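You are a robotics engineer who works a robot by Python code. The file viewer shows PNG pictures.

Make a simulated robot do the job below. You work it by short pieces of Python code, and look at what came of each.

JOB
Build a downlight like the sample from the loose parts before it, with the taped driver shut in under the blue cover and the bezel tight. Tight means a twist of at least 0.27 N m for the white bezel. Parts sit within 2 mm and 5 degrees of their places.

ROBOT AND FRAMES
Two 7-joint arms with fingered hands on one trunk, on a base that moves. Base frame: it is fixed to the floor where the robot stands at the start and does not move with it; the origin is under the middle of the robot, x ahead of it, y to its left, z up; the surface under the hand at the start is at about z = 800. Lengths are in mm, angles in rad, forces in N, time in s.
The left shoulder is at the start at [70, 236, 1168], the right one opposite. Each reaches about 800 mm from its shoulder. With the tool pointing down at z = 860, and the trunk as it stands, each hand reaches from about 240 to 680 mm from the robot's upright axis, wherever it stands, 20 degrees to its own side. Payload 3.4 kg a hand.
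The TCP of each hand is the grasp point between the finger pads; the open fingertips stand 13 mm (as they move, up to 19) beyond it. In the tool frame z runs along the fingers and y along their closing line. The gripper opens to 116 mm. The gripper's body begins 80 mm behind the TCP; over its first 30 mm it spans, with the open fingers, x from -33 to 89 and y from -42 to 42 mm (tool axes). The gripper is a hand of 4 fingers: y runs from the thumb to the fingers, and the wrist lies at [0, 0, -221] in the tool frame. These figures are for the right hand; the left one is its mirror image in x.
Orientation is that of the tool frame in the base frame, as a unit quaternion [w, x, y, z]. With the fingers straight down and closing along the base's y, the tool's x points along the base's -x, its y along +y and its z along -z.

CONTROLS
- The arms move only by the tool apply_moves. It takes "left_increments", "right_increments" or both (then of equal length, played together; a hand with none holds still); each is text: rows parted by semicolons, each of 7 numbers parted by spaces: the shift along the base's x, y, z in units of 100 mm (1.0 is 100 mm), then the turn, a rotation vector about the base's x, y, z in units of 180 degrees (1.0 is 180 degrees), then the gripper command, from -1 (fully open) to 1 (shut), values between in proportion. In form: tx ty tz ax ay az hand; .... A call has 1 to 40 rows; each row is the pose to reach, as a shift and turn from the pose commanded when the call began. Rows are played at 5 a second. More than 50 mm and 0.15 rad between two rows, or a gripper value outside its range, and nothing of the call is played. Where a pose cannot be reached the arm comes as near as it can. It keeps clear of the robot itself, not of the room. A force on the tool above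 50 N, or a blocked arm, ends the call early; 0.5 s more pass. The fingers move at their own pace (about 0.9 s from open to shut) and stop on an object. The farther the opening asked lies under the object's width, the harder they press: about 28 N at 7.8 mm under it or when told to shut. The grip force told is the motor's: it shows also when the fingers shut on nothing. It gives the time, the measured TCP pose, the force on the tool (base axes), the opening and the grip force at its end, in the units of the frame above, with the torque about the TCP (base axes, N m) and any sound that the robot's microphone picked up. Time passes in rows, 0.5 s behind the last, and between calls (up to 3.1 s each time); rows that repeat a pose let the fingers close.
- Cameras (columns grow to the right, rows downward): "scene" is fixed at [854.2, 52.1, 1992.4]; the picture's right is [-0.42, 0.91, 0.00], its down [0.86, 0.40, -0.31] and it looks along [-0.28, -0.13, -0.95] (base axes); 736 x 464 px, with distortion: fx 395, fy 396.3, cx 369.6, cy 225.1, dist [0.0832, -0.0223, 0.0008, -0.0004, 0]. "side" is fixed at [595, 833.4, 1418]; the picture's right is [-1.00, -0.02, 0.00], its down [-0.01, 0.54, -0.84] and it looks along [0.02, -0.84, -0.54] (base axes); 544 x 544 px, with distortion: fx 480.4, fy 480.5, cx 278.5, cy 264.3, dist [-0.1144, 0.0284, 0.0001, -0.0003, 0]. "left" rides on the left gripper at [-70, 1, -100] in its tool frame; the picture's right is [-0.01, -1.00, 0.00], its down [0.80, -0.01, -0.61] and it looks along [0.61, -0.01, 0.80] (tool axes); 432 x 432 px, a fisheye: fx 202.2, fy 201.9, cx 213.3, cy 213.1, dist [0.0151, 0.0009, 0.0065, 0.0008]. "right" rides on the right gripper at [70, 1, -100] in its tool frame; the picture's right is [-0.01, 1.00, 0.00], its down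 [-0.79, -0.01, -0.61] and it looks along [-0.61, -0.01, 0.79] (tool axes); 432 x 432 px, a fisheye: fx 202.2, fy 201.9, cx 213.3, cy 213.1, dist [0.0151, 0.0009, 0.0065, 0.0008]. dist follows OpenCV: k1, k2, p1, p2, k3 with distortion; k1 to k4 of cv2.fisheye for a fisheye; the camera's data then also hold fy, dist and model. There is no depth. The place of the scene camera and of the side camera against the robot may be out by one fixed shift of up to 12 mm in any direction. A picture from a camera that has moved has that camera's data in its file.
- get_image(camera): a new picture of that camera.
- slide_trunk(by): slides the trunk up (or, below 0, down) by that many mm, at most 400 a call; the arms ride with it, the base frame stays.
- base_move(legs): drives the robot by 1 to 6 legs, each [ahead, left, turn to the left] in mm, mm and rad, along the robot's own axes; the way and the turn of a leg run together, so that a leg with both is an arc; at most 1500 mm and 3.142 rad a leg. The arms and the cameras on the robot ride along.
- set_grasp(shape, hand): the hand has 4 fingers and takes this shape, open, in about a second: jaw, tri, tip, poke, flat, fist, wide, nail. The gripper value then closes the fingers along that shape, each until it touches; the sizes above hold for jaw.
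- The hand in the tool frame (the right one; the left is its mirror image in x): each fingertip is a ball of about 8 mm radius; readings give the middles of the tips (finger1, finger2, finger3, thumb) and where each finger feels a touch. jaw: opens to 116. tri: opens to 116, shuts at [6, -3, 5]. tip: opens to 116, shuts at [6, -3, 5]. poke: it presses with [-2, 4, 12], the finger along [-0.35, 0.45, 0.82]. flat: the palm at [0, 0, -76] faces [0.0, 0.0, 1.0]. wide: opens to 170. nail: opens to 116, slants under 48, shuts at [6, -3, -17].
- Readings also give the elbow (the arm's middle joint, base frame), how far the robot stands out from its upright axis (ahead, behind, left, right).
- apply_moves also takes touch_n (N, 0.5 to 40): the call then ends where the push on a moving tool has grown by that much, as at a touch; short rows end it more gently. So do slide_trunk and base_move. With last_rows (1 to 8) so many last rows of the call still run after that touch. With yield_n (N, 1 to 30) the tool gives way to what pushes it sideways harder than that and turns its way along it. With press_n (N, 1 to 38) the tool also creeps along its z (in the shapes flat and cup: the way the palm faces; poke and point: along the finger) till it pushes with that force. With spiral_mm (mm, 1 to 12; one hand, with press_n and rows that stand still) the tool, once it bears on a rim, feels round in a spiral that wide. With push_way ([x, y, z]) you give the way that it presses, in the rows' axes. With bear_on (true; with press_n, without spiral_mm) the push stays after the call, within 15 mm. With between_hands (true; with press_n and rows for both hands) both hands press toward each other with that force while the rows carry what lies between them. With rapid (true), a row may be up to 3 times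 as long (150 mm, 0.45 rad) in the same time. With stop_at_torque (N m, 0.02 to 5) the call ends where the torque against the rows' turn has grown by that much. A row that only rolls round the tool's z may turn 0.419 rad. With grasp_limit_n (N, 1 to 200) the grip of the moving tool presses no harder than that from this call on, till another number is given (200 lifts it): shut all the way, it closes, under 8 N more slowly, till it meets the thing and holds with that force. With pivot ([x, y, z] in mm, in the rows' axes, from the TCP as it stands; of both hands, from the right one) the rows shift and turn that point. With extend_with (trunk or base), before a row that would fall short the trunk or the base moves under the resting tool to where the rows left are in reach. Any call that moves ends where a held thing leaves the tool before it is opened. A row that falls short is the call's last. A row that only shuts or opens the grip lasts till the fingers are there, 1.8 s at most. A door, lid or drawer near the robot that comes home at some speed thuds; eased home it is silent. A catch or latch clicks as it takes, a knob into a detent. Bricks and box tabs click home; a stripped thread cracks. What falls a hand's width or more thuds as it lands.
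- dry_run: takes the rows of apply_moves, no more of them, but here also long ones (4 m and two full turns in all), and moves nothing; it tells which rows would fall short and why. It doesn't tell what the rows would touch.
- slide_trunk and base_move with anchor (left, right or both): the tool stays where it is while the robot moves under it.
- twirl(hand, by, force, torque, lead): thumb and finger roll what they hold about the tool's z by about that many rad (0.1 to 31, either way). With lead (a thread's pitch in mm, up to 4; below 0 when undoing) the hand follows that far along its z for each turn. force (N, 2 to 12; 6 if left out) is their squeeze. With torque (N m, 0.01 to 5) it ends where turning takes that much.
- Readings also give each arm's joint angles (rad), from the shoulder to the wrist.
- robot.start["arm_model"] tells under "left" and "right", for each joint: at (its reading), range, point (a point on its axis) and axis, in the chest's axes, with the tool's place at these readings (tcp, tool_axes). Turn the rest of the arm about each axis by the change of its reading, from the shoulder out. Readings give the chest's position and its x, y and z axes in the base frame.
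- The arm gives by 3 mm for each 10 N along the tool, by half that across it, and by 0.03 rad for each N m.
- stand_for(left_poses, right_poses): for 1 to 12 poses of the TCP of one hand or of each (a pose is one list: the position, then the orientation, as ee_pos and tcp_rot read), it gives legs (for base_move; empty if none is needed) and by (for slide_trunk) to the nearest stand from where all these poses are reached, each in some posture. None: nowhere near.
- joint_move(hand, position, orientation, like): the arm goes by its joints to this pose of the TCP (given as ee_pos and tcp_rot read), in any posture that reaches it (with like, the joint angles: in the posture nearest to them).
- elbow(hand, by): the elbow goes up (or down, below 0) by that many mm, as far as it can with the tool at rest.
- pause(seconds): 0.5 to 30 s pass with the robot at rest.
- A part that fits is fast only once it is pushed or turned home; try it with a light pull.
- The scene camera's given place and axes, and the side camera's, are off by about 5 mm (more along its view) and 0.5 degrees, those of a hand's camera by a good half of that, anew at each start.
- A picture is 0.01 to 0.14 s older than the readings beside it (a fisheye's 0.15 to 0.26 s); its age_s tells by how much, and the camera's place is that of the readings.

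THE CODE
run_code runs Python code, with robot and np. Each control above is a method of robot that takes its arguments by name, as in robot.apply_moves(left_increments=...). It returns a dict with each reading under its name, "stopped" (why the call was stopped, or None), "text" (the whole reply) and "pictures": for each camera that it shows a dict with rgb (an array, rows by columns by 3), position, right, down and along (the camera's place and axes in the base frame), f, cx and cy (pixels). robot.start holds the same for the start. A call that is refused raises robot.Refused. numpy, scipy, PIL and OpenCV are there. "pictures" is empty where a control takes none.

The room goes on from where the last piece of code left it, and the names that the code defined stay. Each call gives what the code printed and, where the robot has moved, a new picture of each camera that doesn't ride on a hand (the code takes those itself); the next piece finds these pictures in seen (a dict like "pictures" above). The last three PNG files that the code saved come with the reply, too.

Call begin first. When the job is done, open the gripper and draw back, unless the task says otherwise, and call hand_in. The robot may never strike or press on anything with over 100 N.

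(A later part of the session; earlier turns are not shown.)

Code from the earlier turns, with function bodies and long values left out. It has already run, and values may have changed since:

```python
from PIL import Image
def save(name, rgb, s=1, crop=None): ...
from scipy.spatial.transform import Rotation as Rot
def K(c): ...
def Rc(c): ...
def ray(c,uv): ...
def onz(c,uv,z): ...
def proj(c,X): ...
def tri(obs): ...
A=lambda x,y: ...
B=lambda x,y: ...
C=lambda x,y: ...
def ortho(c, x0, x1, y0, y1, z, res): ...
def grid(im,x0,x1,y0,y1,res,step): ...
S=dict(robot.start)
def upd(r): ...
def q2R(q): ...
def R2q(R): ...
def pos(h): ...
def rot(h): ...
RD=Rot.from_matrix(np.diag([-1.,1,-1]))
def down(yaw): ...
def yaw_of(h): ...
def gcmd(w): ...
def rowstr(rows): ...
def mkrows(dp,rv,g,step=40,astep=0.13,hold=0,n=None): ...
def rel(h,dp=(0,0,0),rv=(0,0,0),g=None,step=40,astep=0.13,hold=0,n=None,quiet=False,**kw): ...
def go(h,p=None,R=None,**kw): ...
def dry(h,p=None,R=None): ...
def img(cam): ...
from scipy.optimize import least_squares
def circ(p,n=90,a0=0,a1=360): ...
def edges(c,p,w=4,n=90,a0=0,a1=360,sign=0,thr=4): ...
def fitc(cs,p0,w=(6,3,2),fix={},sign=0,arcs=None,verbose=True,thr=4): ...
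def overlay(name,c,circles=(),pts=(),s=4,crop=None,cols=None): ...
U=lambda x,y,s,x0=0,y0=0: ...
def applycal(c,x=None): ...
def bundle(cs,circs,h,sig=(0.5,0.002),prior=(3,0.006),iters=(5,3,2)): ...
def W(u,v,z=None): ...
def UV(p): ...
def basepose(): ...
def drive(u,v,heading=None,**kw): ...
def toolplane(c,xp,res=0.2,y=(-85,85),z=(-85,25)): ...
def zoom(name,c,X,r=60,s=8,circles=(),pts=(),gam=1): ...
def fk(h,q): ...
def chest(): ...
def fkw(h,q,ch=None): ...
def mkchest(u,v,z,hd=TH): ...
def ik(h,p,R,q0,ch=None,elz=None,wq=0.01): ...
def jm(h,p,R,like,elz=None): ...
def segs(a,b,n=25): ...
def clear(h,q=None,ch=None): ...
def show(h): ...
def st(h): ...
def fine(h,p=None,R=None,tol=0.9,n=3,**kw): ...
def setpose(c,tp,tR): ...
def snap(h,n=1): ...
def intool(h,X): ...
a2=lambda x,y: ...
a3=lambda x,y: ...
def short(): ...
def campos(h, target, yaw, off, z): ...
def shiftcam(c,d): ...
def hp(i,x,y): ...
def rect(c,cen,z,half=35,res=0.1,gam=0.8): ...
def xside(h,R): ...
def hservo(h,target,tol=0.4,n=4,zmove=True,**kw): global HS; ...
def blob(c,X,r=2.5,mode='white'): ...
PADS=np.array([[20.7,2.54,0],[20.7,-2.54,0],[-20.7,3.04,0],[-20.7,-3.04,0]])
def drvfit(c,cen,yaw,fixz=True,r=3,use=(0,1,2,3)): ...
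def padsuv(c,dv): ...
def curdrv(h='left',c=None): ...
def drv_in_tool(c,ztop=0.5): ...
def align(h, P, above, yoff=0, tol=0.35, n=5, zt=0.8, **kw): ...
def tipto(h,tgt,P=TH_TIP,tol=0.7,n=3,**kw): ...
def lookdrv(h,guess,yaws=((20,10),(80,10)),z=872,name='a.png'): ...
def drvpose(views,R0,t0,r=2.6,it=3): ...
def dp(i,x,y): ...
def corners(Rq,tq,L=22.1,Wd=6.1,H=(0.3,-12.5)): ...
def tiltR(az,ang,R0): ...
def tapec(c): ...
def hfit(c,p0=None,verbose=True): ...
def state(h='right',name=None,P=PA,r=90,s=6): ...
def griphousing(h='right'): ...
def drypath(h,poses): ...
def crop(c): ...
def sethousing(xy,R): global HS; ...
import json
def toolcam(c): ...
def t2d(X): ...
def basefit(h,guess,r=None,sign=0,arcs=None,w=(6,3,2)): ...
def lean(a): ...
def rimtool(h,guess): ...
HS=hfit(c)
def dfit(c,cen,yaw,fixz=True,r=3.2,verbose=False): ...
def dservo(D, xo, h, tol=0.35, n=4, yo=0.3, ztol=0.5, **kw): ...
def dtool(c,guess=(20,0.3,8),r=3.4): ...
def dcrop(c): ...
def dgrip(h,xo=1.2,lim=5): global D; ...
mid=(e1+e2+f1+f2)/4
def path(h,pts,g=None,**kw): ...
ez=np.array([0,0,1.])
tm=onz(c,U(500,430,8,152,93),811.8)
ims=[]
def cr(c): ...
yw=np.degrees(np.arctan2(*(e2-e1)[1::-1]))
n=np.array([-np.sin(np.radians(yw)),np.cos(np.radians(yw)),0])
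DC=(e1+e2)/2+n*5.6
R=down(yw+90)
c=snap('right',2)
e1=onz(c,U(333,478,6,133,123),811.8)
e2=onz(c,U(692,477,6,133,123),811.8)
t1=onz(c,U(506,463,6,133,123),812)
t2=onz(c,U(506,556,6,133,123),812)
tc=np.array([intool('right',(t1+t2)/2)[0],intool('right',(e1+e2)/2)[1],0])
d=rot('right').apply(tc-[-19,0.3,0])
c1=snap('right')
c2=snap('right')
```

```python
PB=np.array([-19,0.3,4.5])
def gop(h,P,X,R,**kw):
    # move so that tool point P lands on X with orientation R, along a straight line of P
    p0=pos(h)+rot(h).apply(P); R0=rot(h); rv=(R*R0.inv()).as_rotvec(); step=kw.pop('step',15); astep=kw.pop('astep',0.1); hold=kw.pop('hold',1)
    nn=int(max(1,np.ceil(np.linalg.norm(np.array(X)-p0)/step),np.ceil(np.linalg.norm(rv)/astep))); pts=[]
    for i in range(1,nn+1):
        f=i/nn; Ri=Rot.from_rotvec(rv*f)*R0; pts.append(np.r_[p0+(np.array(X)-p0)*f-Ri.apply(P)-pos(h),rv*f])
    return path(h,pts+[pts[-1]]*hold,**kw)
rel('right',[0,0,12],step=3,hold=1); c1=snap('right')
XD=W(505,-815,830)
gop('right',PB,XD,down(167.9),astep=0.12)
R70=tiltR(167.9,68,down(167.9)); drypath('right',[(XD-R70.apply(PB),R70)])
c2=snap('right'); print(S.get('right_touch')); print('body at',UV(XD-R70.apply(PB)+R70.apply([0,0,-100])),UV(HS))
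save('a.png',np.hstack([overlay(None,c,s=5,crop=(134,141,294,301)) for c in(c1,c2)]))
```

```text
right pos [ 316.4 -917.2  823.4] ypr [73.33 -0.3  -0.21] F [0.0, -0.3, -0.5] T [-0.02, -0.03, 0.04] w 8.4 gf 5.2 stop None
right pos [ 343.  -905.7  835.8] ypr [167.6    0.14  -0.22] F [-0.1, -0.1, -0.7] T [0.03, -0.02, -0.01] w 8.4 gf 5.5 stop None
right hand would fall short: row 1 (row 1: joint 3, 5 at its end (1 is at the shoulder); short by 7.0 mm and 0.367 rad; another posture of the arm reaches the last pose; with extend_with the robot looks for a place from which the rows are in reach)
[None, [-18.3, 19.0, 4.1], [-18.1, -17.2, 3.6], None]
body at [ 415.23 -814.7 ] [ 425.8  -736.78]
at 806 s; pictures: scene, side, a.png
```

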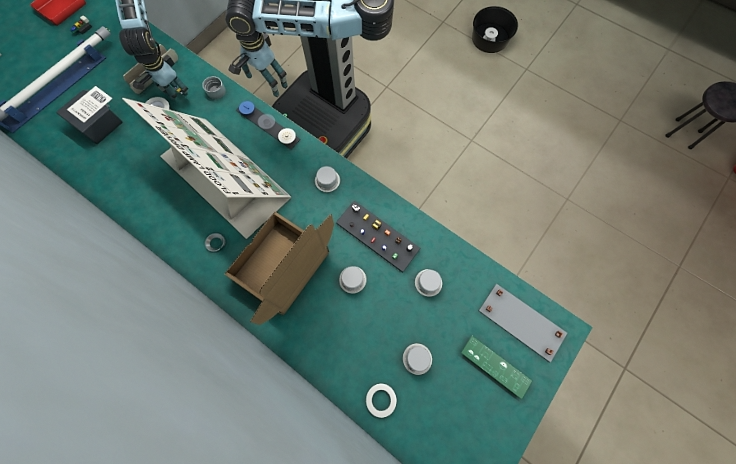

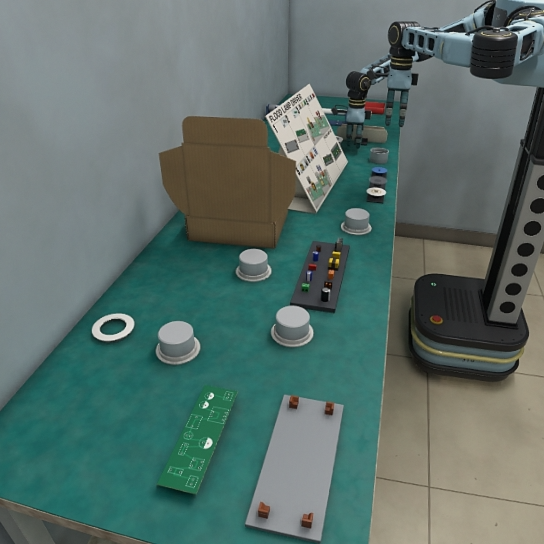

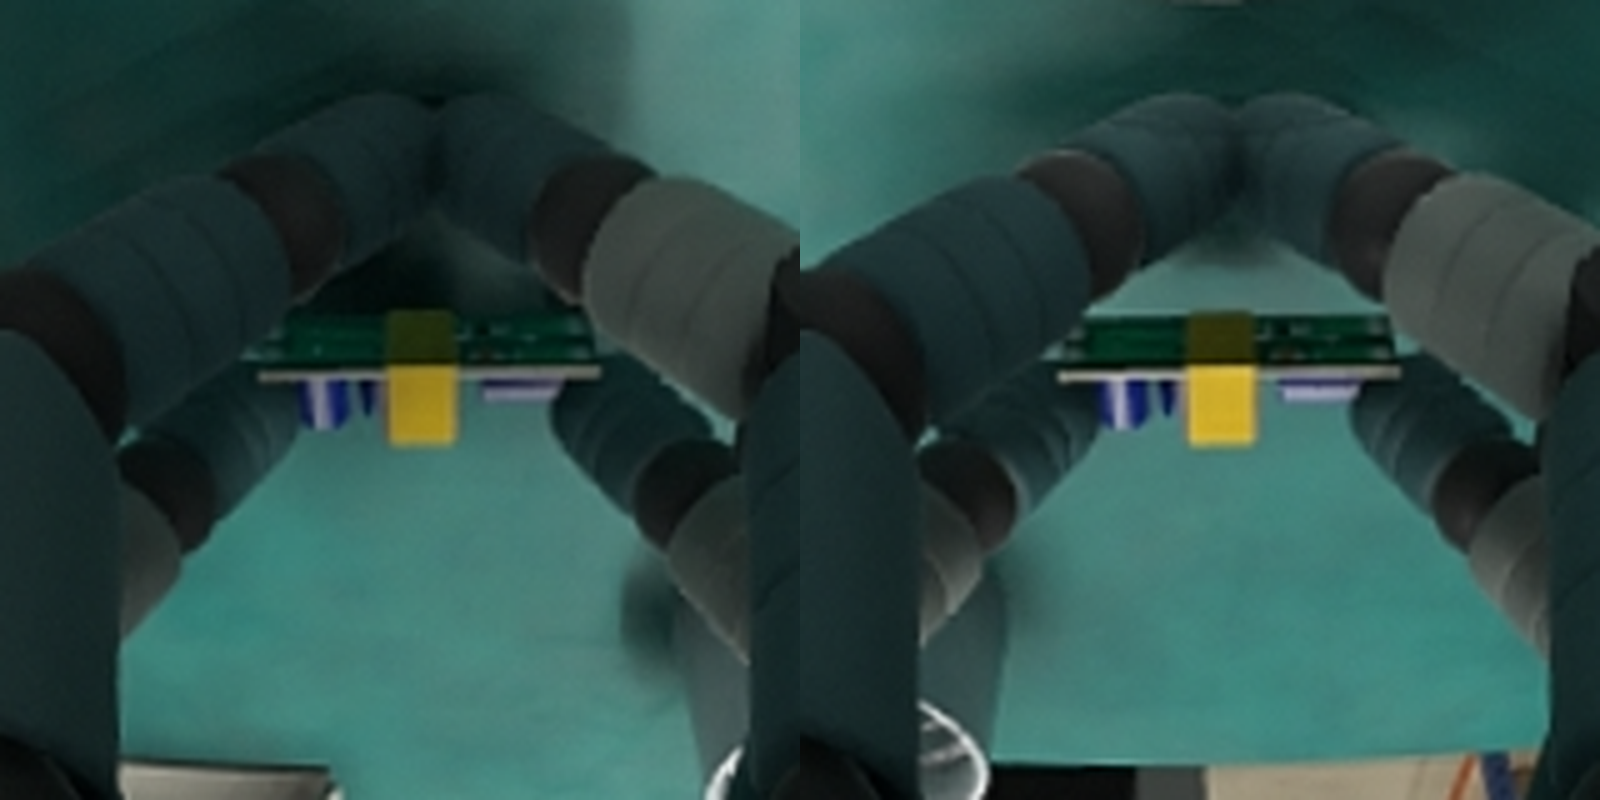

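```python
XD=W(522,-805,830)
for az,a in((175,60),(182,62),(190,62),(198,62)):
    Rr=tiltR(az,a,down(az)); print(az,a,end=' '); drypath('right',[(XD-down(az).apply(PB),down(az)),(XD-tiltR(az,a/2,down(az)).apply(PB),tiltR(az,a/2,down(az))),(XD-Rr.apply(PB),Rr),(XD-Rr.apply(PB)-[0,0,18],Rr)])
c=snap('right'); save('a.png',overlay(None,c,s=3,pts=[W(u,v,z) for u,v,z in[(400,-900,855),(500,-900,855),(600,-900,855),(400,-900,800),(500,-900,800),(600,-900,800)]]))
a=np.array(Image.open('pics/118_right.png').convert('RGB')); j=json.load(open('pics/118_right.json')); j['rgb']=a
for uv in((868/4,505/4),(788/4,912/4)): print(UV(onz(j,uv,855)))
```

```text
175 60 right hand would fall short: row 3, 4 (row 3: joint 3, 5 at its end (1 is at the shoulder); short by 6.0 mm and 0.297 rad; another posture of the arm reaches the last pose; with extend_with the robot looks for a place from which the rows are in reach)
182 62 right hand would fall short: row 3, 4 (row 3: joint 5 at its end (1 is at the shoulder); short by 7.0 mm and 0.384 rad; another posture of the arm reaches the last pose; with extend_with the robot looks for a place from which the rows are in reach)
190 62 right hand would fall short: row 3, 4 (row 3: joint 5 at its end (1 is at the shoulder); short by 7.0 mm and 0.367 rad; another posture of the arm reaches the last pose; with extend_with the robot looks for a place from which the rows are in reach)
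198 62 every row is in reach
[ 400.35 -931.77]
[ 597.8  -929.99]
at 808 s; pictures: scene, side, a.png
```

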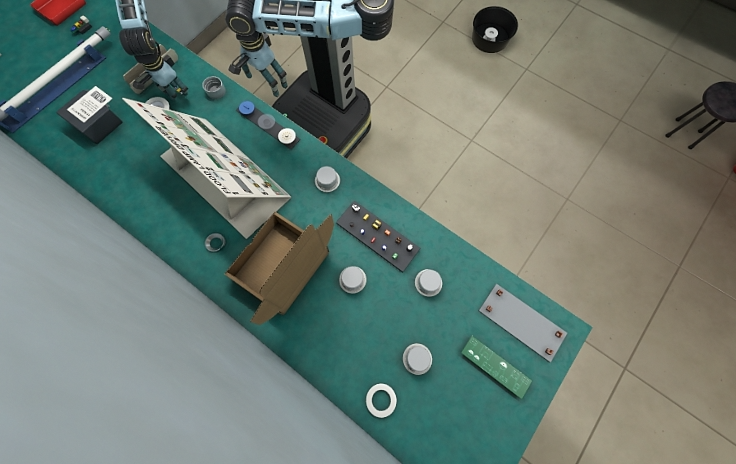

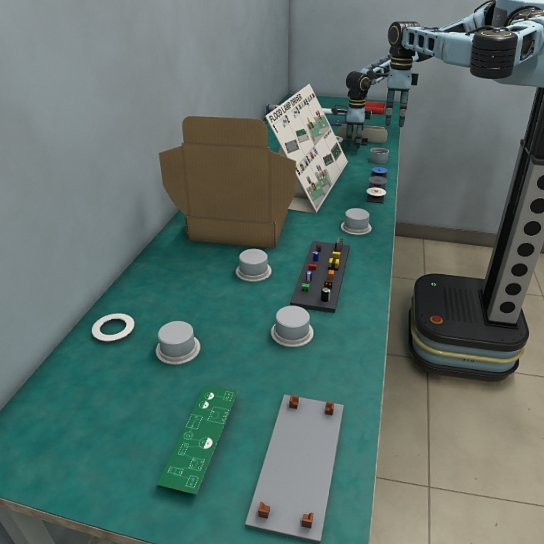

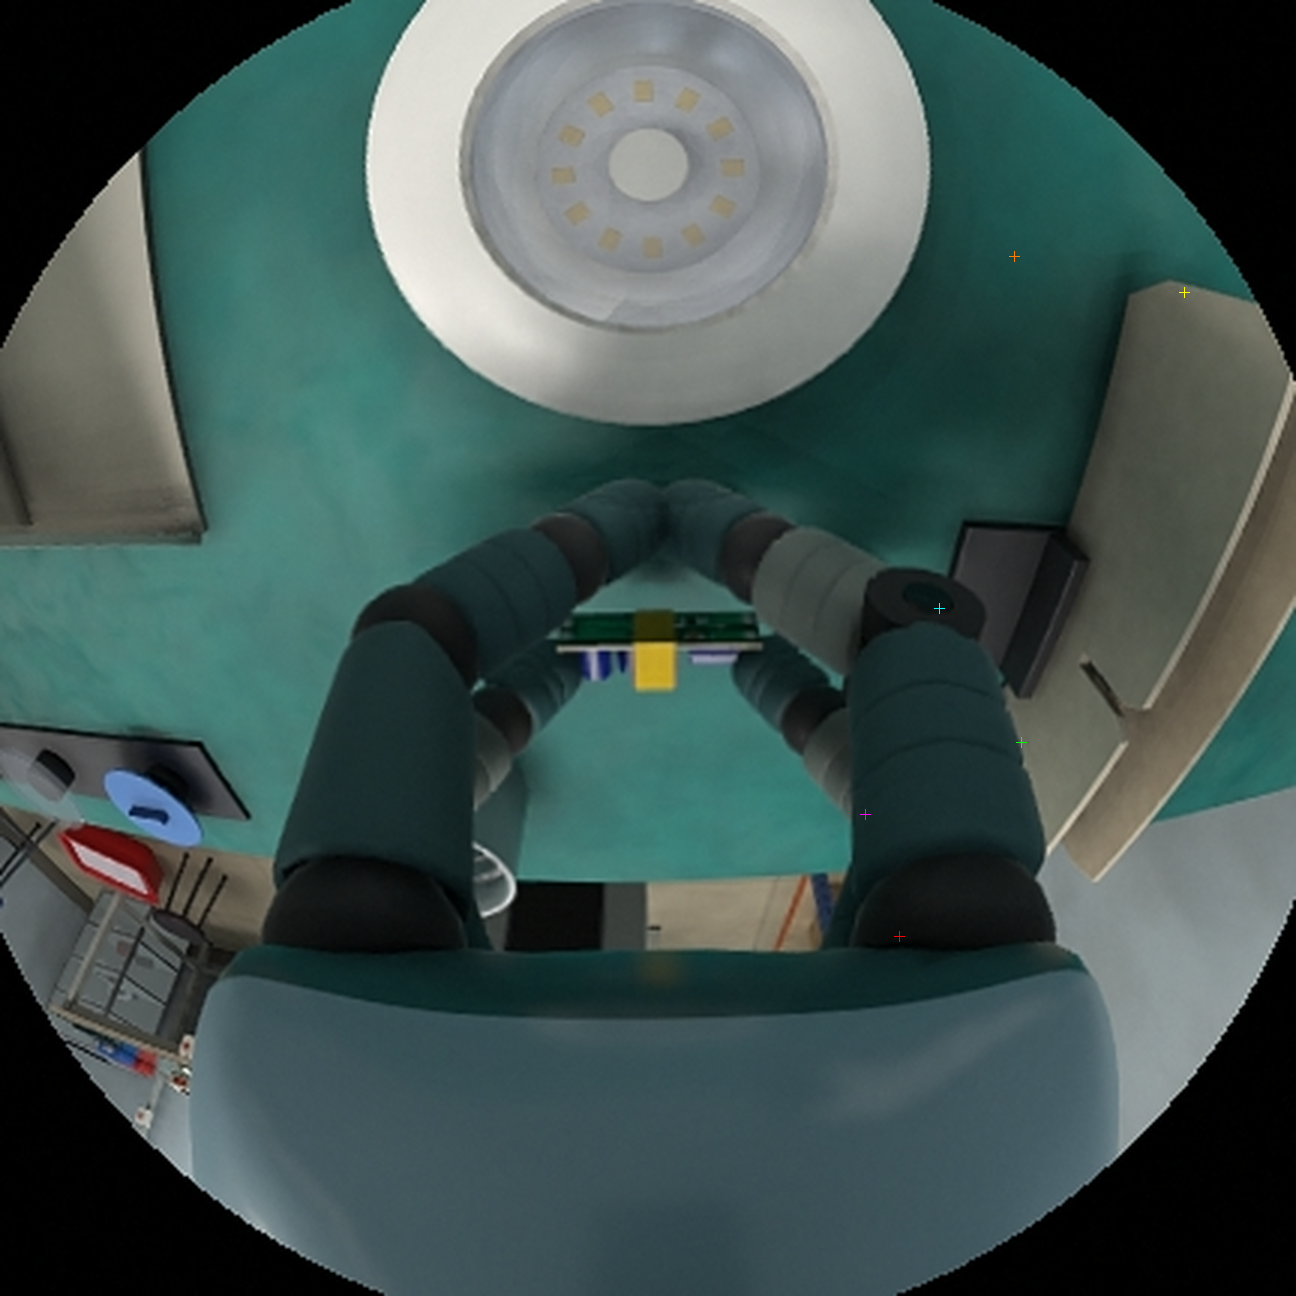

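```python
az=202; Rr=tiltR(az,64,down(az))
gop('right',PB,W(500,-810,865),down(az),astep=0.12)
gop('right',PB,W(520,-800,850),Rr,astep=0.08); st('right')
gop('right',PB,W(520,-800,818),Rr,step=6,touch_n=3)
rel('right',[0,0,-10],step=0.7,touch_n=1.5); print(pos('right')+rot('right').apply(PB))
c1=snap('right')
rel('right',[0,0,1],g=gcmd(54),hold=4)
rel('right',[0,0,30],step=6,hold=1)
c2=snap('right')
save('a.png',np.hstack([overlay(None,c,s=2) for c in(c1,c2)]))
```

```text
right pos [ 333.5 -888.9  870.6] ypr [-158.21    0.23   -0.04] F [1.1, 0.1, -1.0] T [0.0, 0.03, -0.01] w 8.4 gf 4.9 stop None
right pos [ 347.  -892.1  867.6] ypr [-137.35  -56.49   37.4 ] F [0.3, 0.3, -0.4] T [0.03, -0.02, 0.0] w 8.4 gf 5.0 stop None
   elbow [  122.63 -1078.66] 1056.6 {'lid': 757, 'sheet': 121} [0.138, 0.62, -0.747, 1.655, -2.876, 0.239, -1.257] chest z 1284.1
right pos [ 344.1 -887.5  837. ] ypr [-137.14  -56.39   37.61] F [0.0, -0.6, 0.0] T [0.01, 0.0, -0.01] w 8.4 gf 5.1 stop None
right pos [ 347.  -887.   826.9] ypr [-137.35  -56.49   37.4 ] F [0.3, 0.0, -0.4] T [0.04, 0.01, -0.03] w 8.4 gf 5.4 stop None
[ 343.15 -888.92  807.85]
right pos [ 346.9 -887.3  827.4] ypr [-137.35  -56.49   37.4 ] F [-0.7, 0.3, 0.2] T [0.01, -0.03, 0.03] w 54.1 gf 0.1 stop None
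right pos [ 344.1 -887.3  856.6] ypr [-136.99  -56.34   37.68] F [-0.1, 0.1, 0.1] T [-0.01, 0.01, 0.03] w 54.4 gf 0.0 stop None
at 823 s; pictures: scene, side, a.png
```

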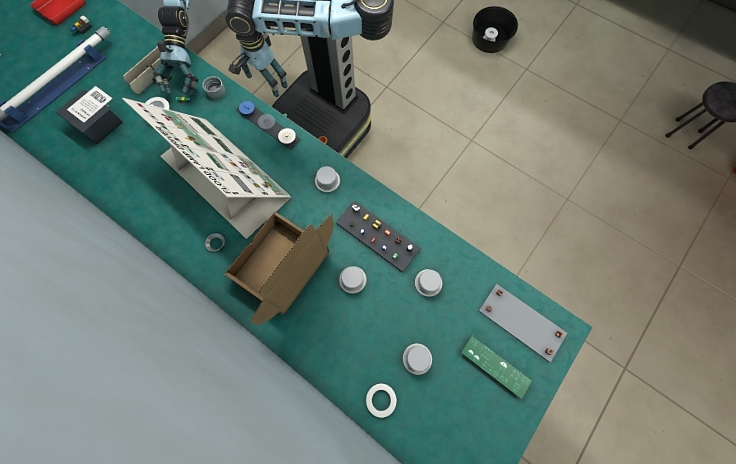

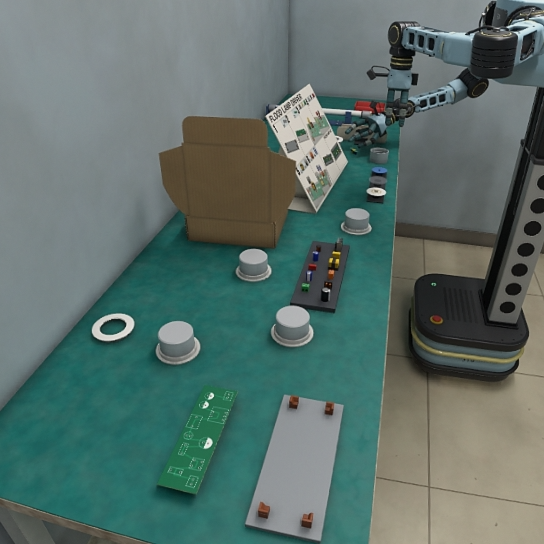

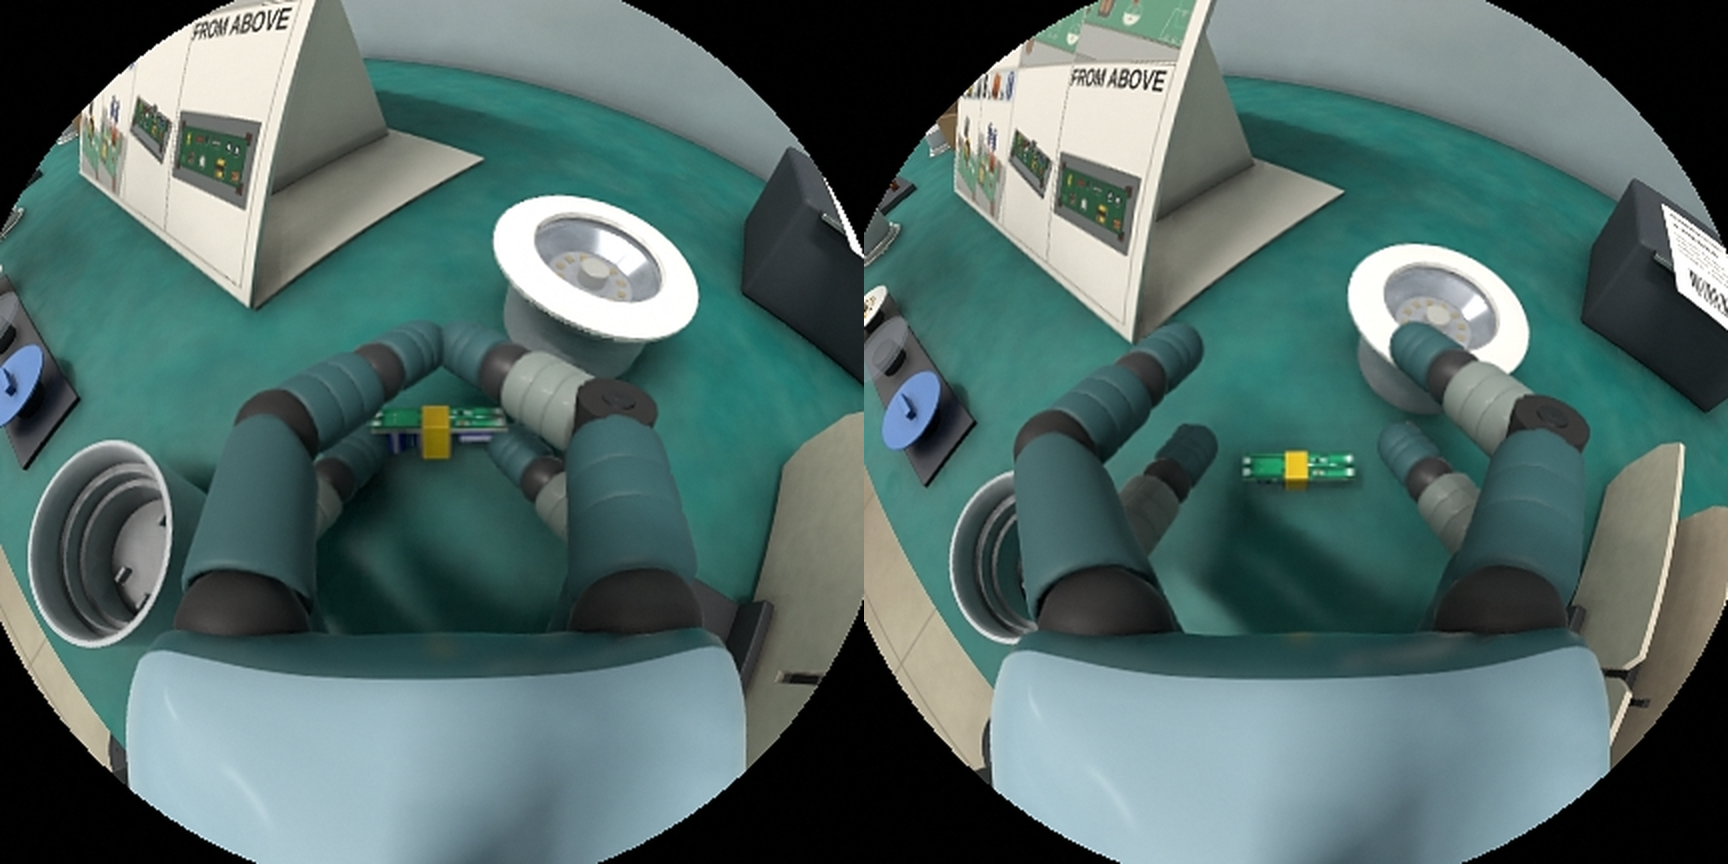

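```python
DP=onz(c2,np.array([(1298-864)/2,467/2]),813); print(DP,UV(DP))
gop('right',PB,W(500,-810,875),Rr,step=10)
gop('right',PB,W(490,-810,875),down(az),astep=0.1)
go('right',campos('right',DP,112,19,870),down(112),astep=0.14,g=gcmd(26),quiet=True)
go('right',campos('right',DP,112,19,840),down(112),step=10,hold=2); st('right')
c=snap('right',2); D=dfit(c,DP,112,fixz=False,verbose=True)
save('a.png',zoom(None,c,D[:3],r=60,s=8,gam=0.8,pts=Rot.from_euler('z',D[3],degrees=True).apply(PADS)+D[:3]))
```

```text
[ 341.   -889.63  813.  ] [ 519.91 -798.39]
right pos [ 322.6 -894.7  893.4] ypr [-137.14  -56.39   37.61] F [0.1, -0.1, -0.6] T [-0.02, -0.02, -0.01] w 54.4 gf 0.1 stop None
right pos [ 327.1 -886.6  881.5] ypr [-158.21   -0.02   -0.11] F [0.0, 0.0, 0.3] T [-0.01, 0.01, 0.04] w 54.4 gf 0.0 stop None
right pos [ 334.2 -872.3  839. ] ypr [111.86  -0.16   0.03] F [0.7, -0.2, 0.2] T [0.04, 0.03, 0.03] w 25.5 gf 0.1 stop None
   elbow [ 261.55 -964.81] 1090.9 {'lid': 726, 'sheet': 107} [0.721, 0.19, -0.902, 1.164, -2.492, 1.546, 0.101] chest z 1285.5
driver [ 338.96 -884.94  799.6   113.25] res [ 2.04  2.55 -1.74 -3.61  4.23  0.35 -4.5   0.62]
None origin 155 97 scale 8
at 832 s; pictures: scene, side, a.png
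```

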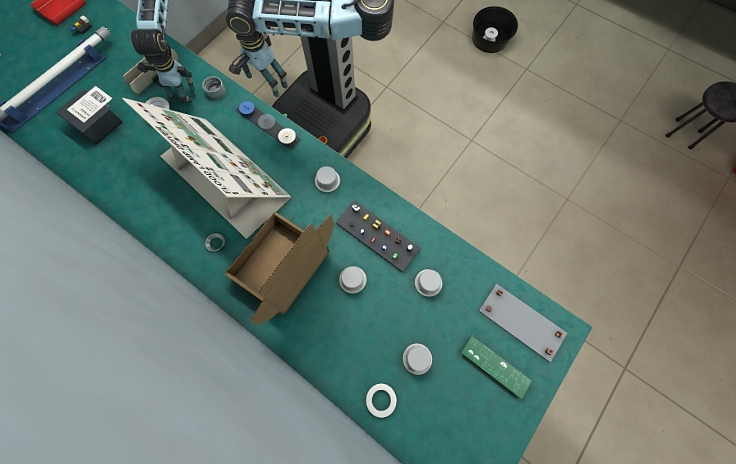

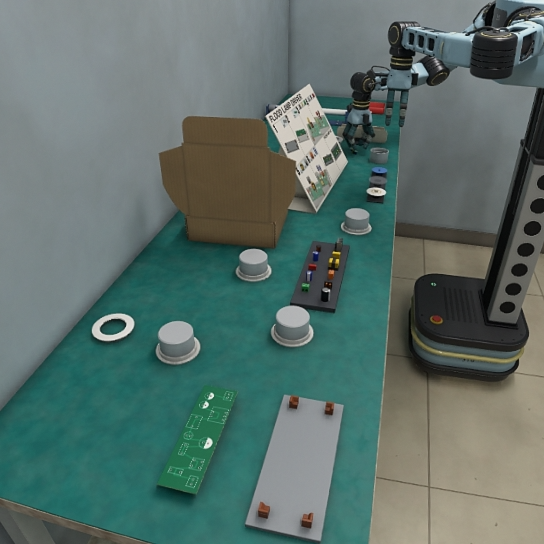

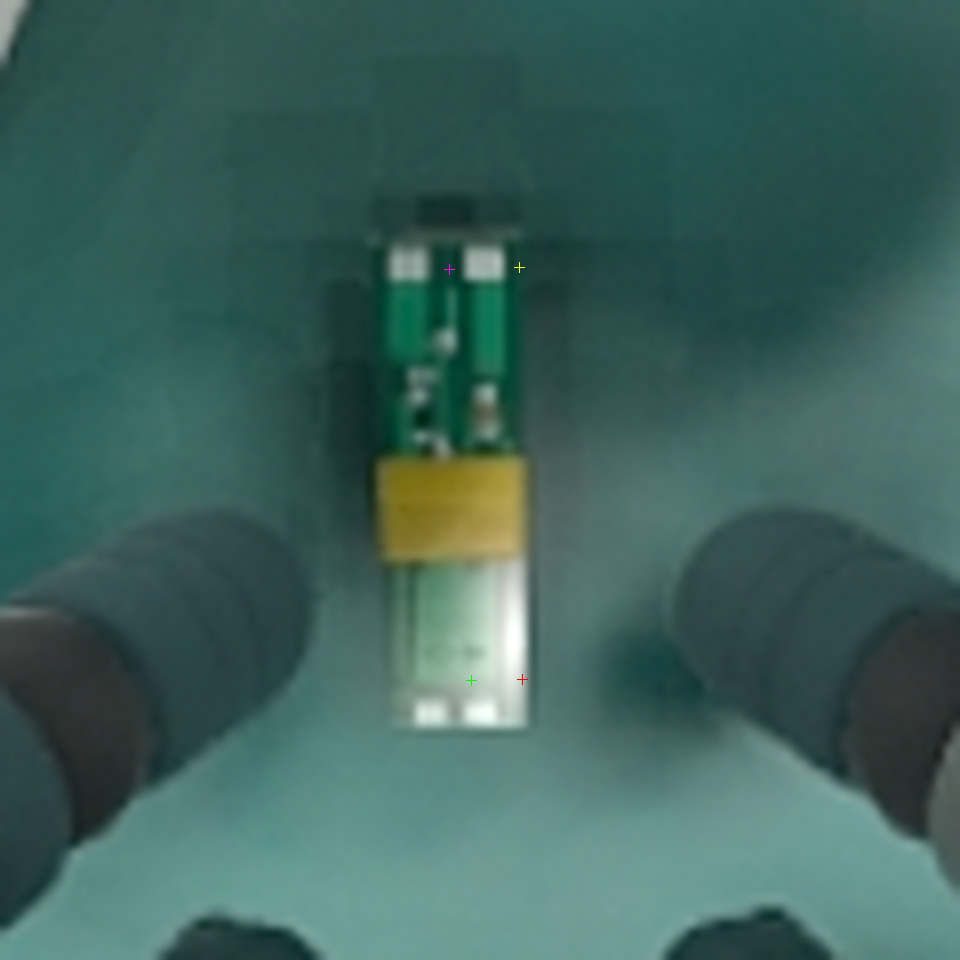

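```python
def dman(c,uv,cen,yaw,fixz=False):
    x=np.r_[cen,yaw].astype(float); fr=[0,1,3] if fixz else [0,1,2,3]
    def res(y):
        z=x.copy(); z[fr]=y; return (proj(c,Rot.from_euler('z',z[3],degrees=True).apply(PADS)+z[:3])-np.array(uv)).ravel()
    r=least_squares(res,x[fr]); x[fr]=r.x; print('D',x,r.fun.round(2)); return x
D=dman(c,[U(x,y,8,155,97) for x,y in[(480,714),(431,714),(484,264),(408,265)]],DP,112)
R=down(D[3]); tg=np.r_[D[:2],813]-R.apply([21,0.3,1.8])
go('right',tg+[0,0,8],R,step=8,hold=1,quiet=True); fine('right',tg,R,step=3,touch_n=2)
c1=snap('right')
rel('right',g=1,hold=5,grasp_limit_n=5); print(S.get('right_touch'),S['right_fingertips'])
rel('right',[0,0,15],step=3,hold=1); c2=snap('right')
gop('right',np.array([19,0.3,4.5]),W(500,-825,826),down(168.2),astep=0.1,step=8,hold=2); c3=snap('right')
save('a.png',np.hstack([dcrop(c) for c in(c1,c2,c3)]))
```

```text
D [ 343.41 -886.83  812.4   112.07] [ 0.44 -0.07 -0.44  0.01  0.06  0.01 -0.06  0.05]
right pos [ 335.  -867.7  815.2] ypr [112.33   0.29  -0.22] F [-0.6, 0.4, 0.0] T [-0.02, 0.01, -0.01] w 25.5 gf 0.1 stop None
right pos [ 334.8 -867.7  815.4] ypr [112.33   0.29  -0.22] F [0.0, 0.1, -0.5] T [-0.02, -0.02, -0.05] w 4.6 gf 4.8 stop None
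[[19.6, 5.9, 3.1], None, None, [19.3, -4.5, 2.5]] [[18.9, 11.6, 4.5], [-18.7, 5.7, 4.1], [-19.4, -6.9, 3.5], [20.0, -11.3, 3.6]]
right pos [ 334.6 -868.6  829.9] ypr [112.33   0.29  -0.22] F [-0.9, 1.2, 0.2] T [0.0, 0.02, -0.04] w 4.6 gf 5.2 stop None
right pos [ 297.4 -907.6  830.1] ypr [168.07  -0.14   0.22] F [0.8, -0.1, 0.2] T [0.0, 0.0, 0.01] w 4.4 gf 4.7 stop None
at 842 s; pictures: scene, side, a.png
```

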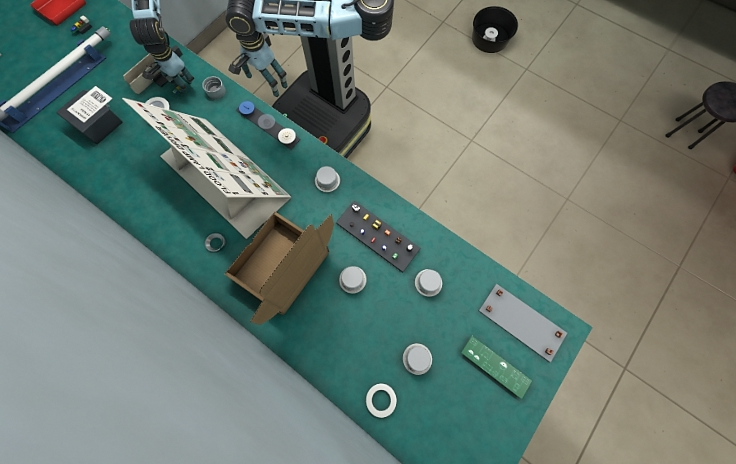

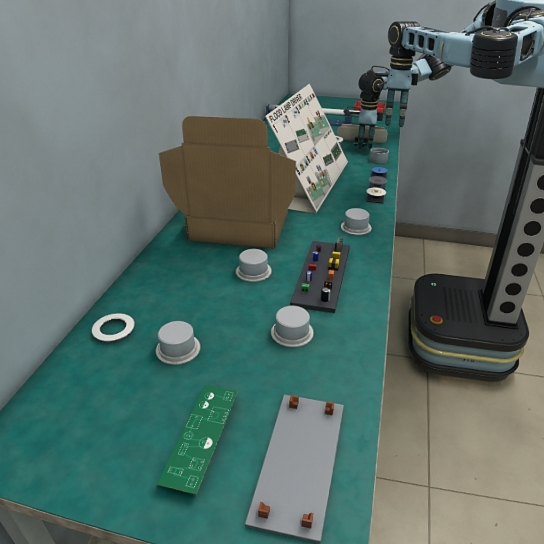

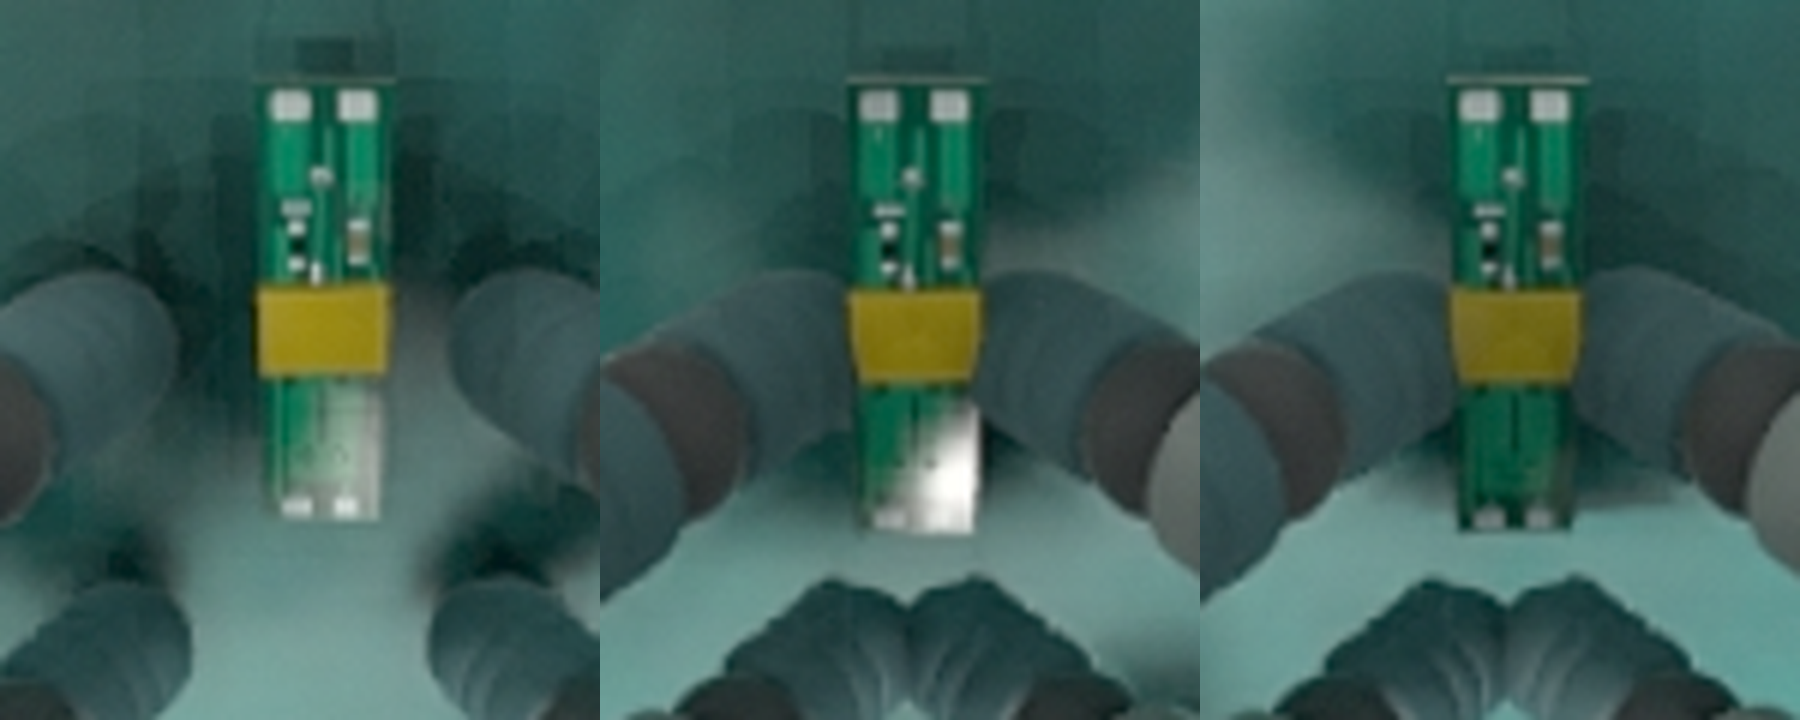

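```python
def dtool(c,guess=(21,0.3,1.8),r=3.6,fixz=False,yaw=0):
    ct=toolcam(c); x=dfit(ct,t2d(guess),yaw,fixz=fixz,r=r); t=RD.inv().apply(x[:3]); return np.r_[t,x[3]]
def dpitch(c,z0,guess=(21,0.3)):
    # pose in tool frame with the top's height under the pinch held at z0
    ct=toolcam(c); x=dfit(ct,t2d([*guess,z0]),0,fixz=False,r=3.6)
    uv=np.array([blob(ct,X,3.6) for X in Rot.from_euler('z',x[3],degrees=True).apply(PADS)+x[:3]])
    def res(y): return (proj(ct,Rot.from_euler('ZY',y[2:4],degrees=True).apply(PADS)+[y[0],y[1],-z0])-uv).ravel()
    r=least_squares(res,[x[0],x[1],x[3],0]); return np.r_[-r.x[0],r.x[1:]]
print('held',dtool(c3),dpitch(c3,1.4))
rel('right',[0,0,-11],step=3,quiet=True); rel('right',[0,0,-8],step=0.6,touch_n=2.0,hold=2); z0=pos('right')[2]
c4=snap('right'); t4=dtool(c4); print('pressed',t4)
rel('right',[0,0,17.5],step=4,hold=2); c5=snap('right'); t5=dtool(c5); print('lifted',t5,dpitch(c5,t4[2]))
rel('right',g=gcmd(26),hold=4); c6=snap('right'); 
save('a.png',np.hstack([dcrop(c) for c in(c4,c5,c6)])); print('landed',dtool(c6,(21,0.3,18.5)))
```

```text
driver [-24.14   0.55   8.86   0.02] res [-0.65  0.2   0.68 -0.27  0.69  0.05 -0.71  0.01]
driver [-24.14   0.55   8.86   0.02] res [-0.65  0.2   0.68 -0.27  0.69  0.05 -0.71  0.01]
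held [24.14  0.55 -8.86  0.02] [ 21.2    0.8   -0.14 -27.34]
right pos [ 298.6 -905.7  813.9] ypr [168.07  -0.02   0.23] F [0.1, -0.2, -1.2] T [-0.01, 0.06, -0.01] w 4.4 gf 4.9 stop stopped in row 14 (right hand): the force on the tool changed by as much as was asked; the commanded pose now lies on the row's line, as far along as the tool got
pressed [22.08  0.62 -1.27 -0.16]
right pos [ 298.4 -906.2  833.1] ypr [168.07  -0.02   0.23] F [0.6, -0.3, -0.2] T [-0.02, 0.0, -0.01] w 4.4 gf 4.6 stop None
driver [-23.97   0.56   8.32   0.02] res [-0.75 -0.06  0.74  0.    0.67 -0.   -0.66  0.04]
driver [-24.26   0.54   9.46   0.03] res [-0.97 -0.08  0.95  0.03  0.75 -0.01 -0.74  0.04]
lifted [23.97  0.56 -8.32  0.02] [ 22.44   0.95   0.28 -32.41]
right pos [ 298.5 -906.4  833. ] ypr [168.07  -0.02   0.23] F [0.4, 0.1, 0.7] T [0.04, 0.0, 0.01] w 25.7 gf 0.0 stop None
driver [-23.72   0.32  -0.93   0.32] res [ 1.13 -0.09 -0.63 -0.07  0.04  3.11 -0.51 -2.96]
landed [23.72  0.32  0.93  0.32]
at 850 s; pictures: scene, side, a.png
```

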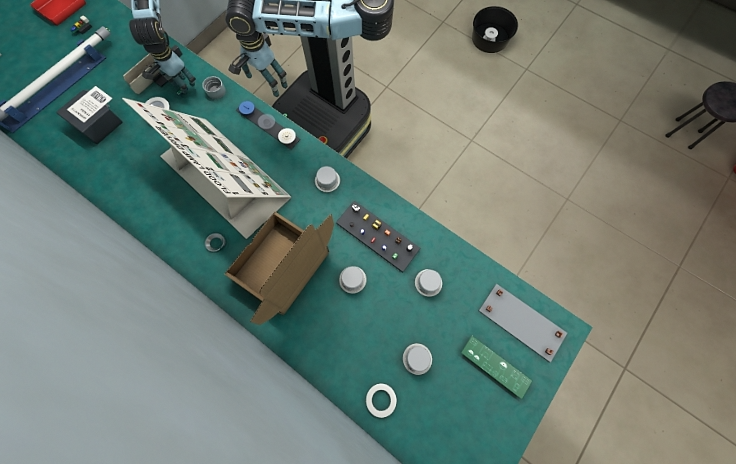

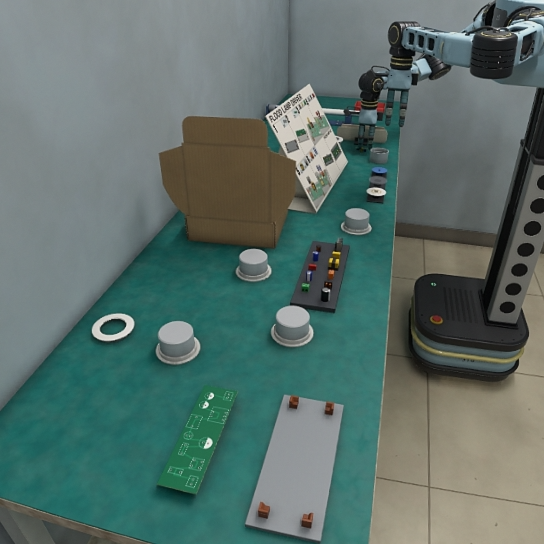

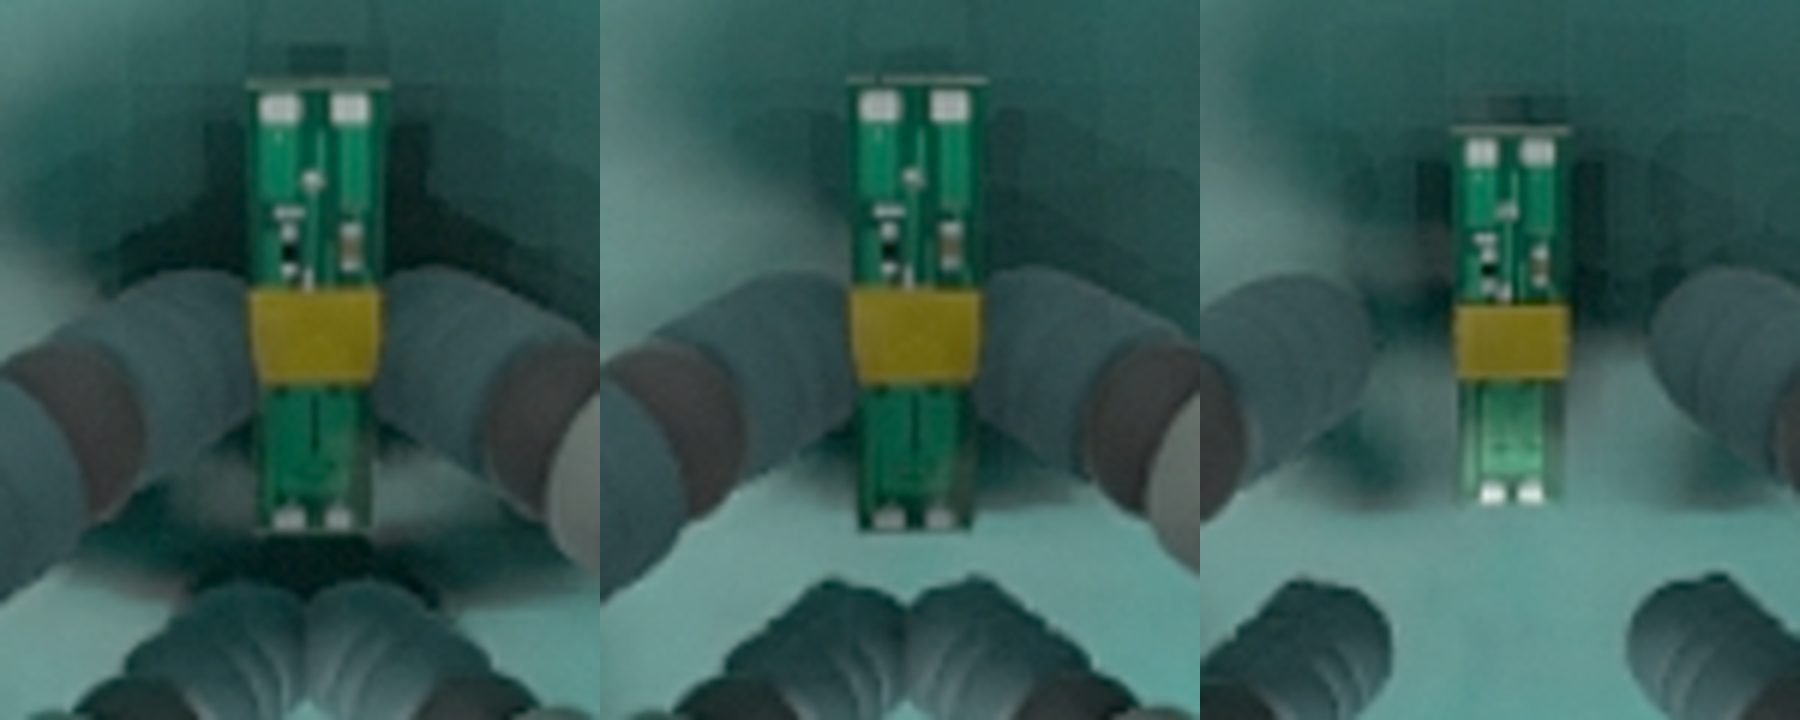

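```python
def dman_t(c,pts,z=None,x0=165,y0=115,s=6):
    ct=toolcam(c); x=dman(ct,[U(a,b,s,x0,y0) for a,b in pts],t2d([20,0,2 if z is None else z]),0,fixz=z is not None); return np.r_[RD.inv().apply(x[:3]),x[3]]
print(dman_t(c6,[(330,493),(293,493),(338,152),(281,152)]))
print(dman_t(c4,[(338,518),(289,518),(350,108),(280,108)]))
print(dman_t(c5,[(339,519),(289,519),(350,106),(280,106)]))
print(dman_t(c1,[(346,507),(296,507),(357,105),(290,105)]))
```

```text
D [-12.03   0.5  -19.41   0.12] [ 0.5  -0.09 -0.51 -0.02  0.25  0.01 -0.24  0.09]
[12.03  0.5  19.41  0.12]
D [-21.94   0.61   0.75  -0.28] [ 0.16 -0.05 -0.16 -0.02  0.25  0.03 -0.25  0.03]
[21.94  0.61 -0.75 -0.28]
D [-22.3    0.63   1.46  -0.21] [ 0.1  -0.06 -0.1  -0.02  0.3   0.02 -0.29  0.04]
[22.3   0.63 -1.46 -0.21]
D [-21.53   1.39  -1.87  -0.24] [-0.01 -0.05  0.01 -0.02  0.35  0.03 -0.35  0.03]
[21.53  1.39  1.87 -0.24]
at 850 s; pictures: none, as the robot has not moved
```

```python
from scipy import ndimage as ndi
def tape_uv(c):
    a=c['rgb'].astype(float); m=(a[...,0]>1.8*a[...,2])&(a[...,1]>1.6*a[...,2])&(a[...,0]>70)
    m[:100]=0; m[260:]=0; m[:,:160]=0; m[:,270:]=0
    l,k=ndi.label(m); i=1+np.argmax(ndi.sum(m,l,range(1,k+1))); ys,xs=np.nonzero(l==i); return np.array([xs.mean(),ys.mean()])
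def dauto(c,z,yaw=0):
    ct=toolcam(c); X=onz(ct,tape_uv(c),-z+0.4); X[0]-=1.0; X[2]=-z
    x=dfit(ct,X,yaw,fixz=False,r=3.3); return np.r_[RD.inv().apply(x[:3]),x[3]]
def dserv(xo,zt,n=5,tol=0.25,yo=0.6,ztol=0.5):
    yaw=0
    for i in range(n+1):
        c=snap('right'); t=dauto(c,pos('right')[2]-813.2,yaw); e=t[:3]-[19+xo,yo,zt]
        if (abs(e[0])<tol and abs(e[1])<0.5 and abs(e[2])<ztol and abs(t[3])<0.8) or i==n: break
        if abs(e[2])<ztol: e[2]=0
        rv=np.array([0,0,np.radians(t[3])]) if abs(t[3])>=0.8 else np.zeros(3)
        a=rot('right').apply([19+xo,yo,zt]); d=rot('right').apply(e)+a-Rot.from_rotvec(rv).apply(a)
        r=rel('right',d,rv,step=5,hold=2,quiet=True)
    print(' before grip',t,'tries',i); return c,t
def trial(xo,zt=1.8,lim=5,gop_=26,H=17.5,press=True,rel_fn=None):
    c0,t0=dserv(xo,zt)
    rel('right',g=1,hold=5,grasp_limit_n=lim,quiet=True)
    if press: rel('right',[0,0,-1.0],hold=1,quiet=True); 
    rel('right',[0,0,H+(1 if press else 0)],step=4,hold=2,quiet=True); c1=snap('right')
    if rel_fn: rel_fn()
    else: rel('right',g=gcmd(gop_),hold=4,quiet=True)
    c2=snap('right'); t2=dauto(c2,pos('right')[2]-813.2); print(' landed',t2,'SHIFT',(t2-t0)[[0,1,3]]); return [dcrop(c) for c in(c0,c1,c2)]
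ims=trial(0.0); ims2=trial(-1.5)
save('a.png',np.vstack([np.hstack(ims),np.hstack(ims2)])); print(UV(pos('right')))
```

```text
before grip [19.33  0.61  0.77  0.33] tries 5
 landed [13.84 -1.3  20.89  0.57] SHIFT [-5.49 -1.92  0.23]
 before grip [17.43  0.7   2.29  0.28] tries 4
 landed [17.13 -0.96 21.46  1.46] SHIFT [-0.3  -1.66  1.18]
[ 469.93 -824.31]
at 869 s; pictures: scene, side, a.png
```

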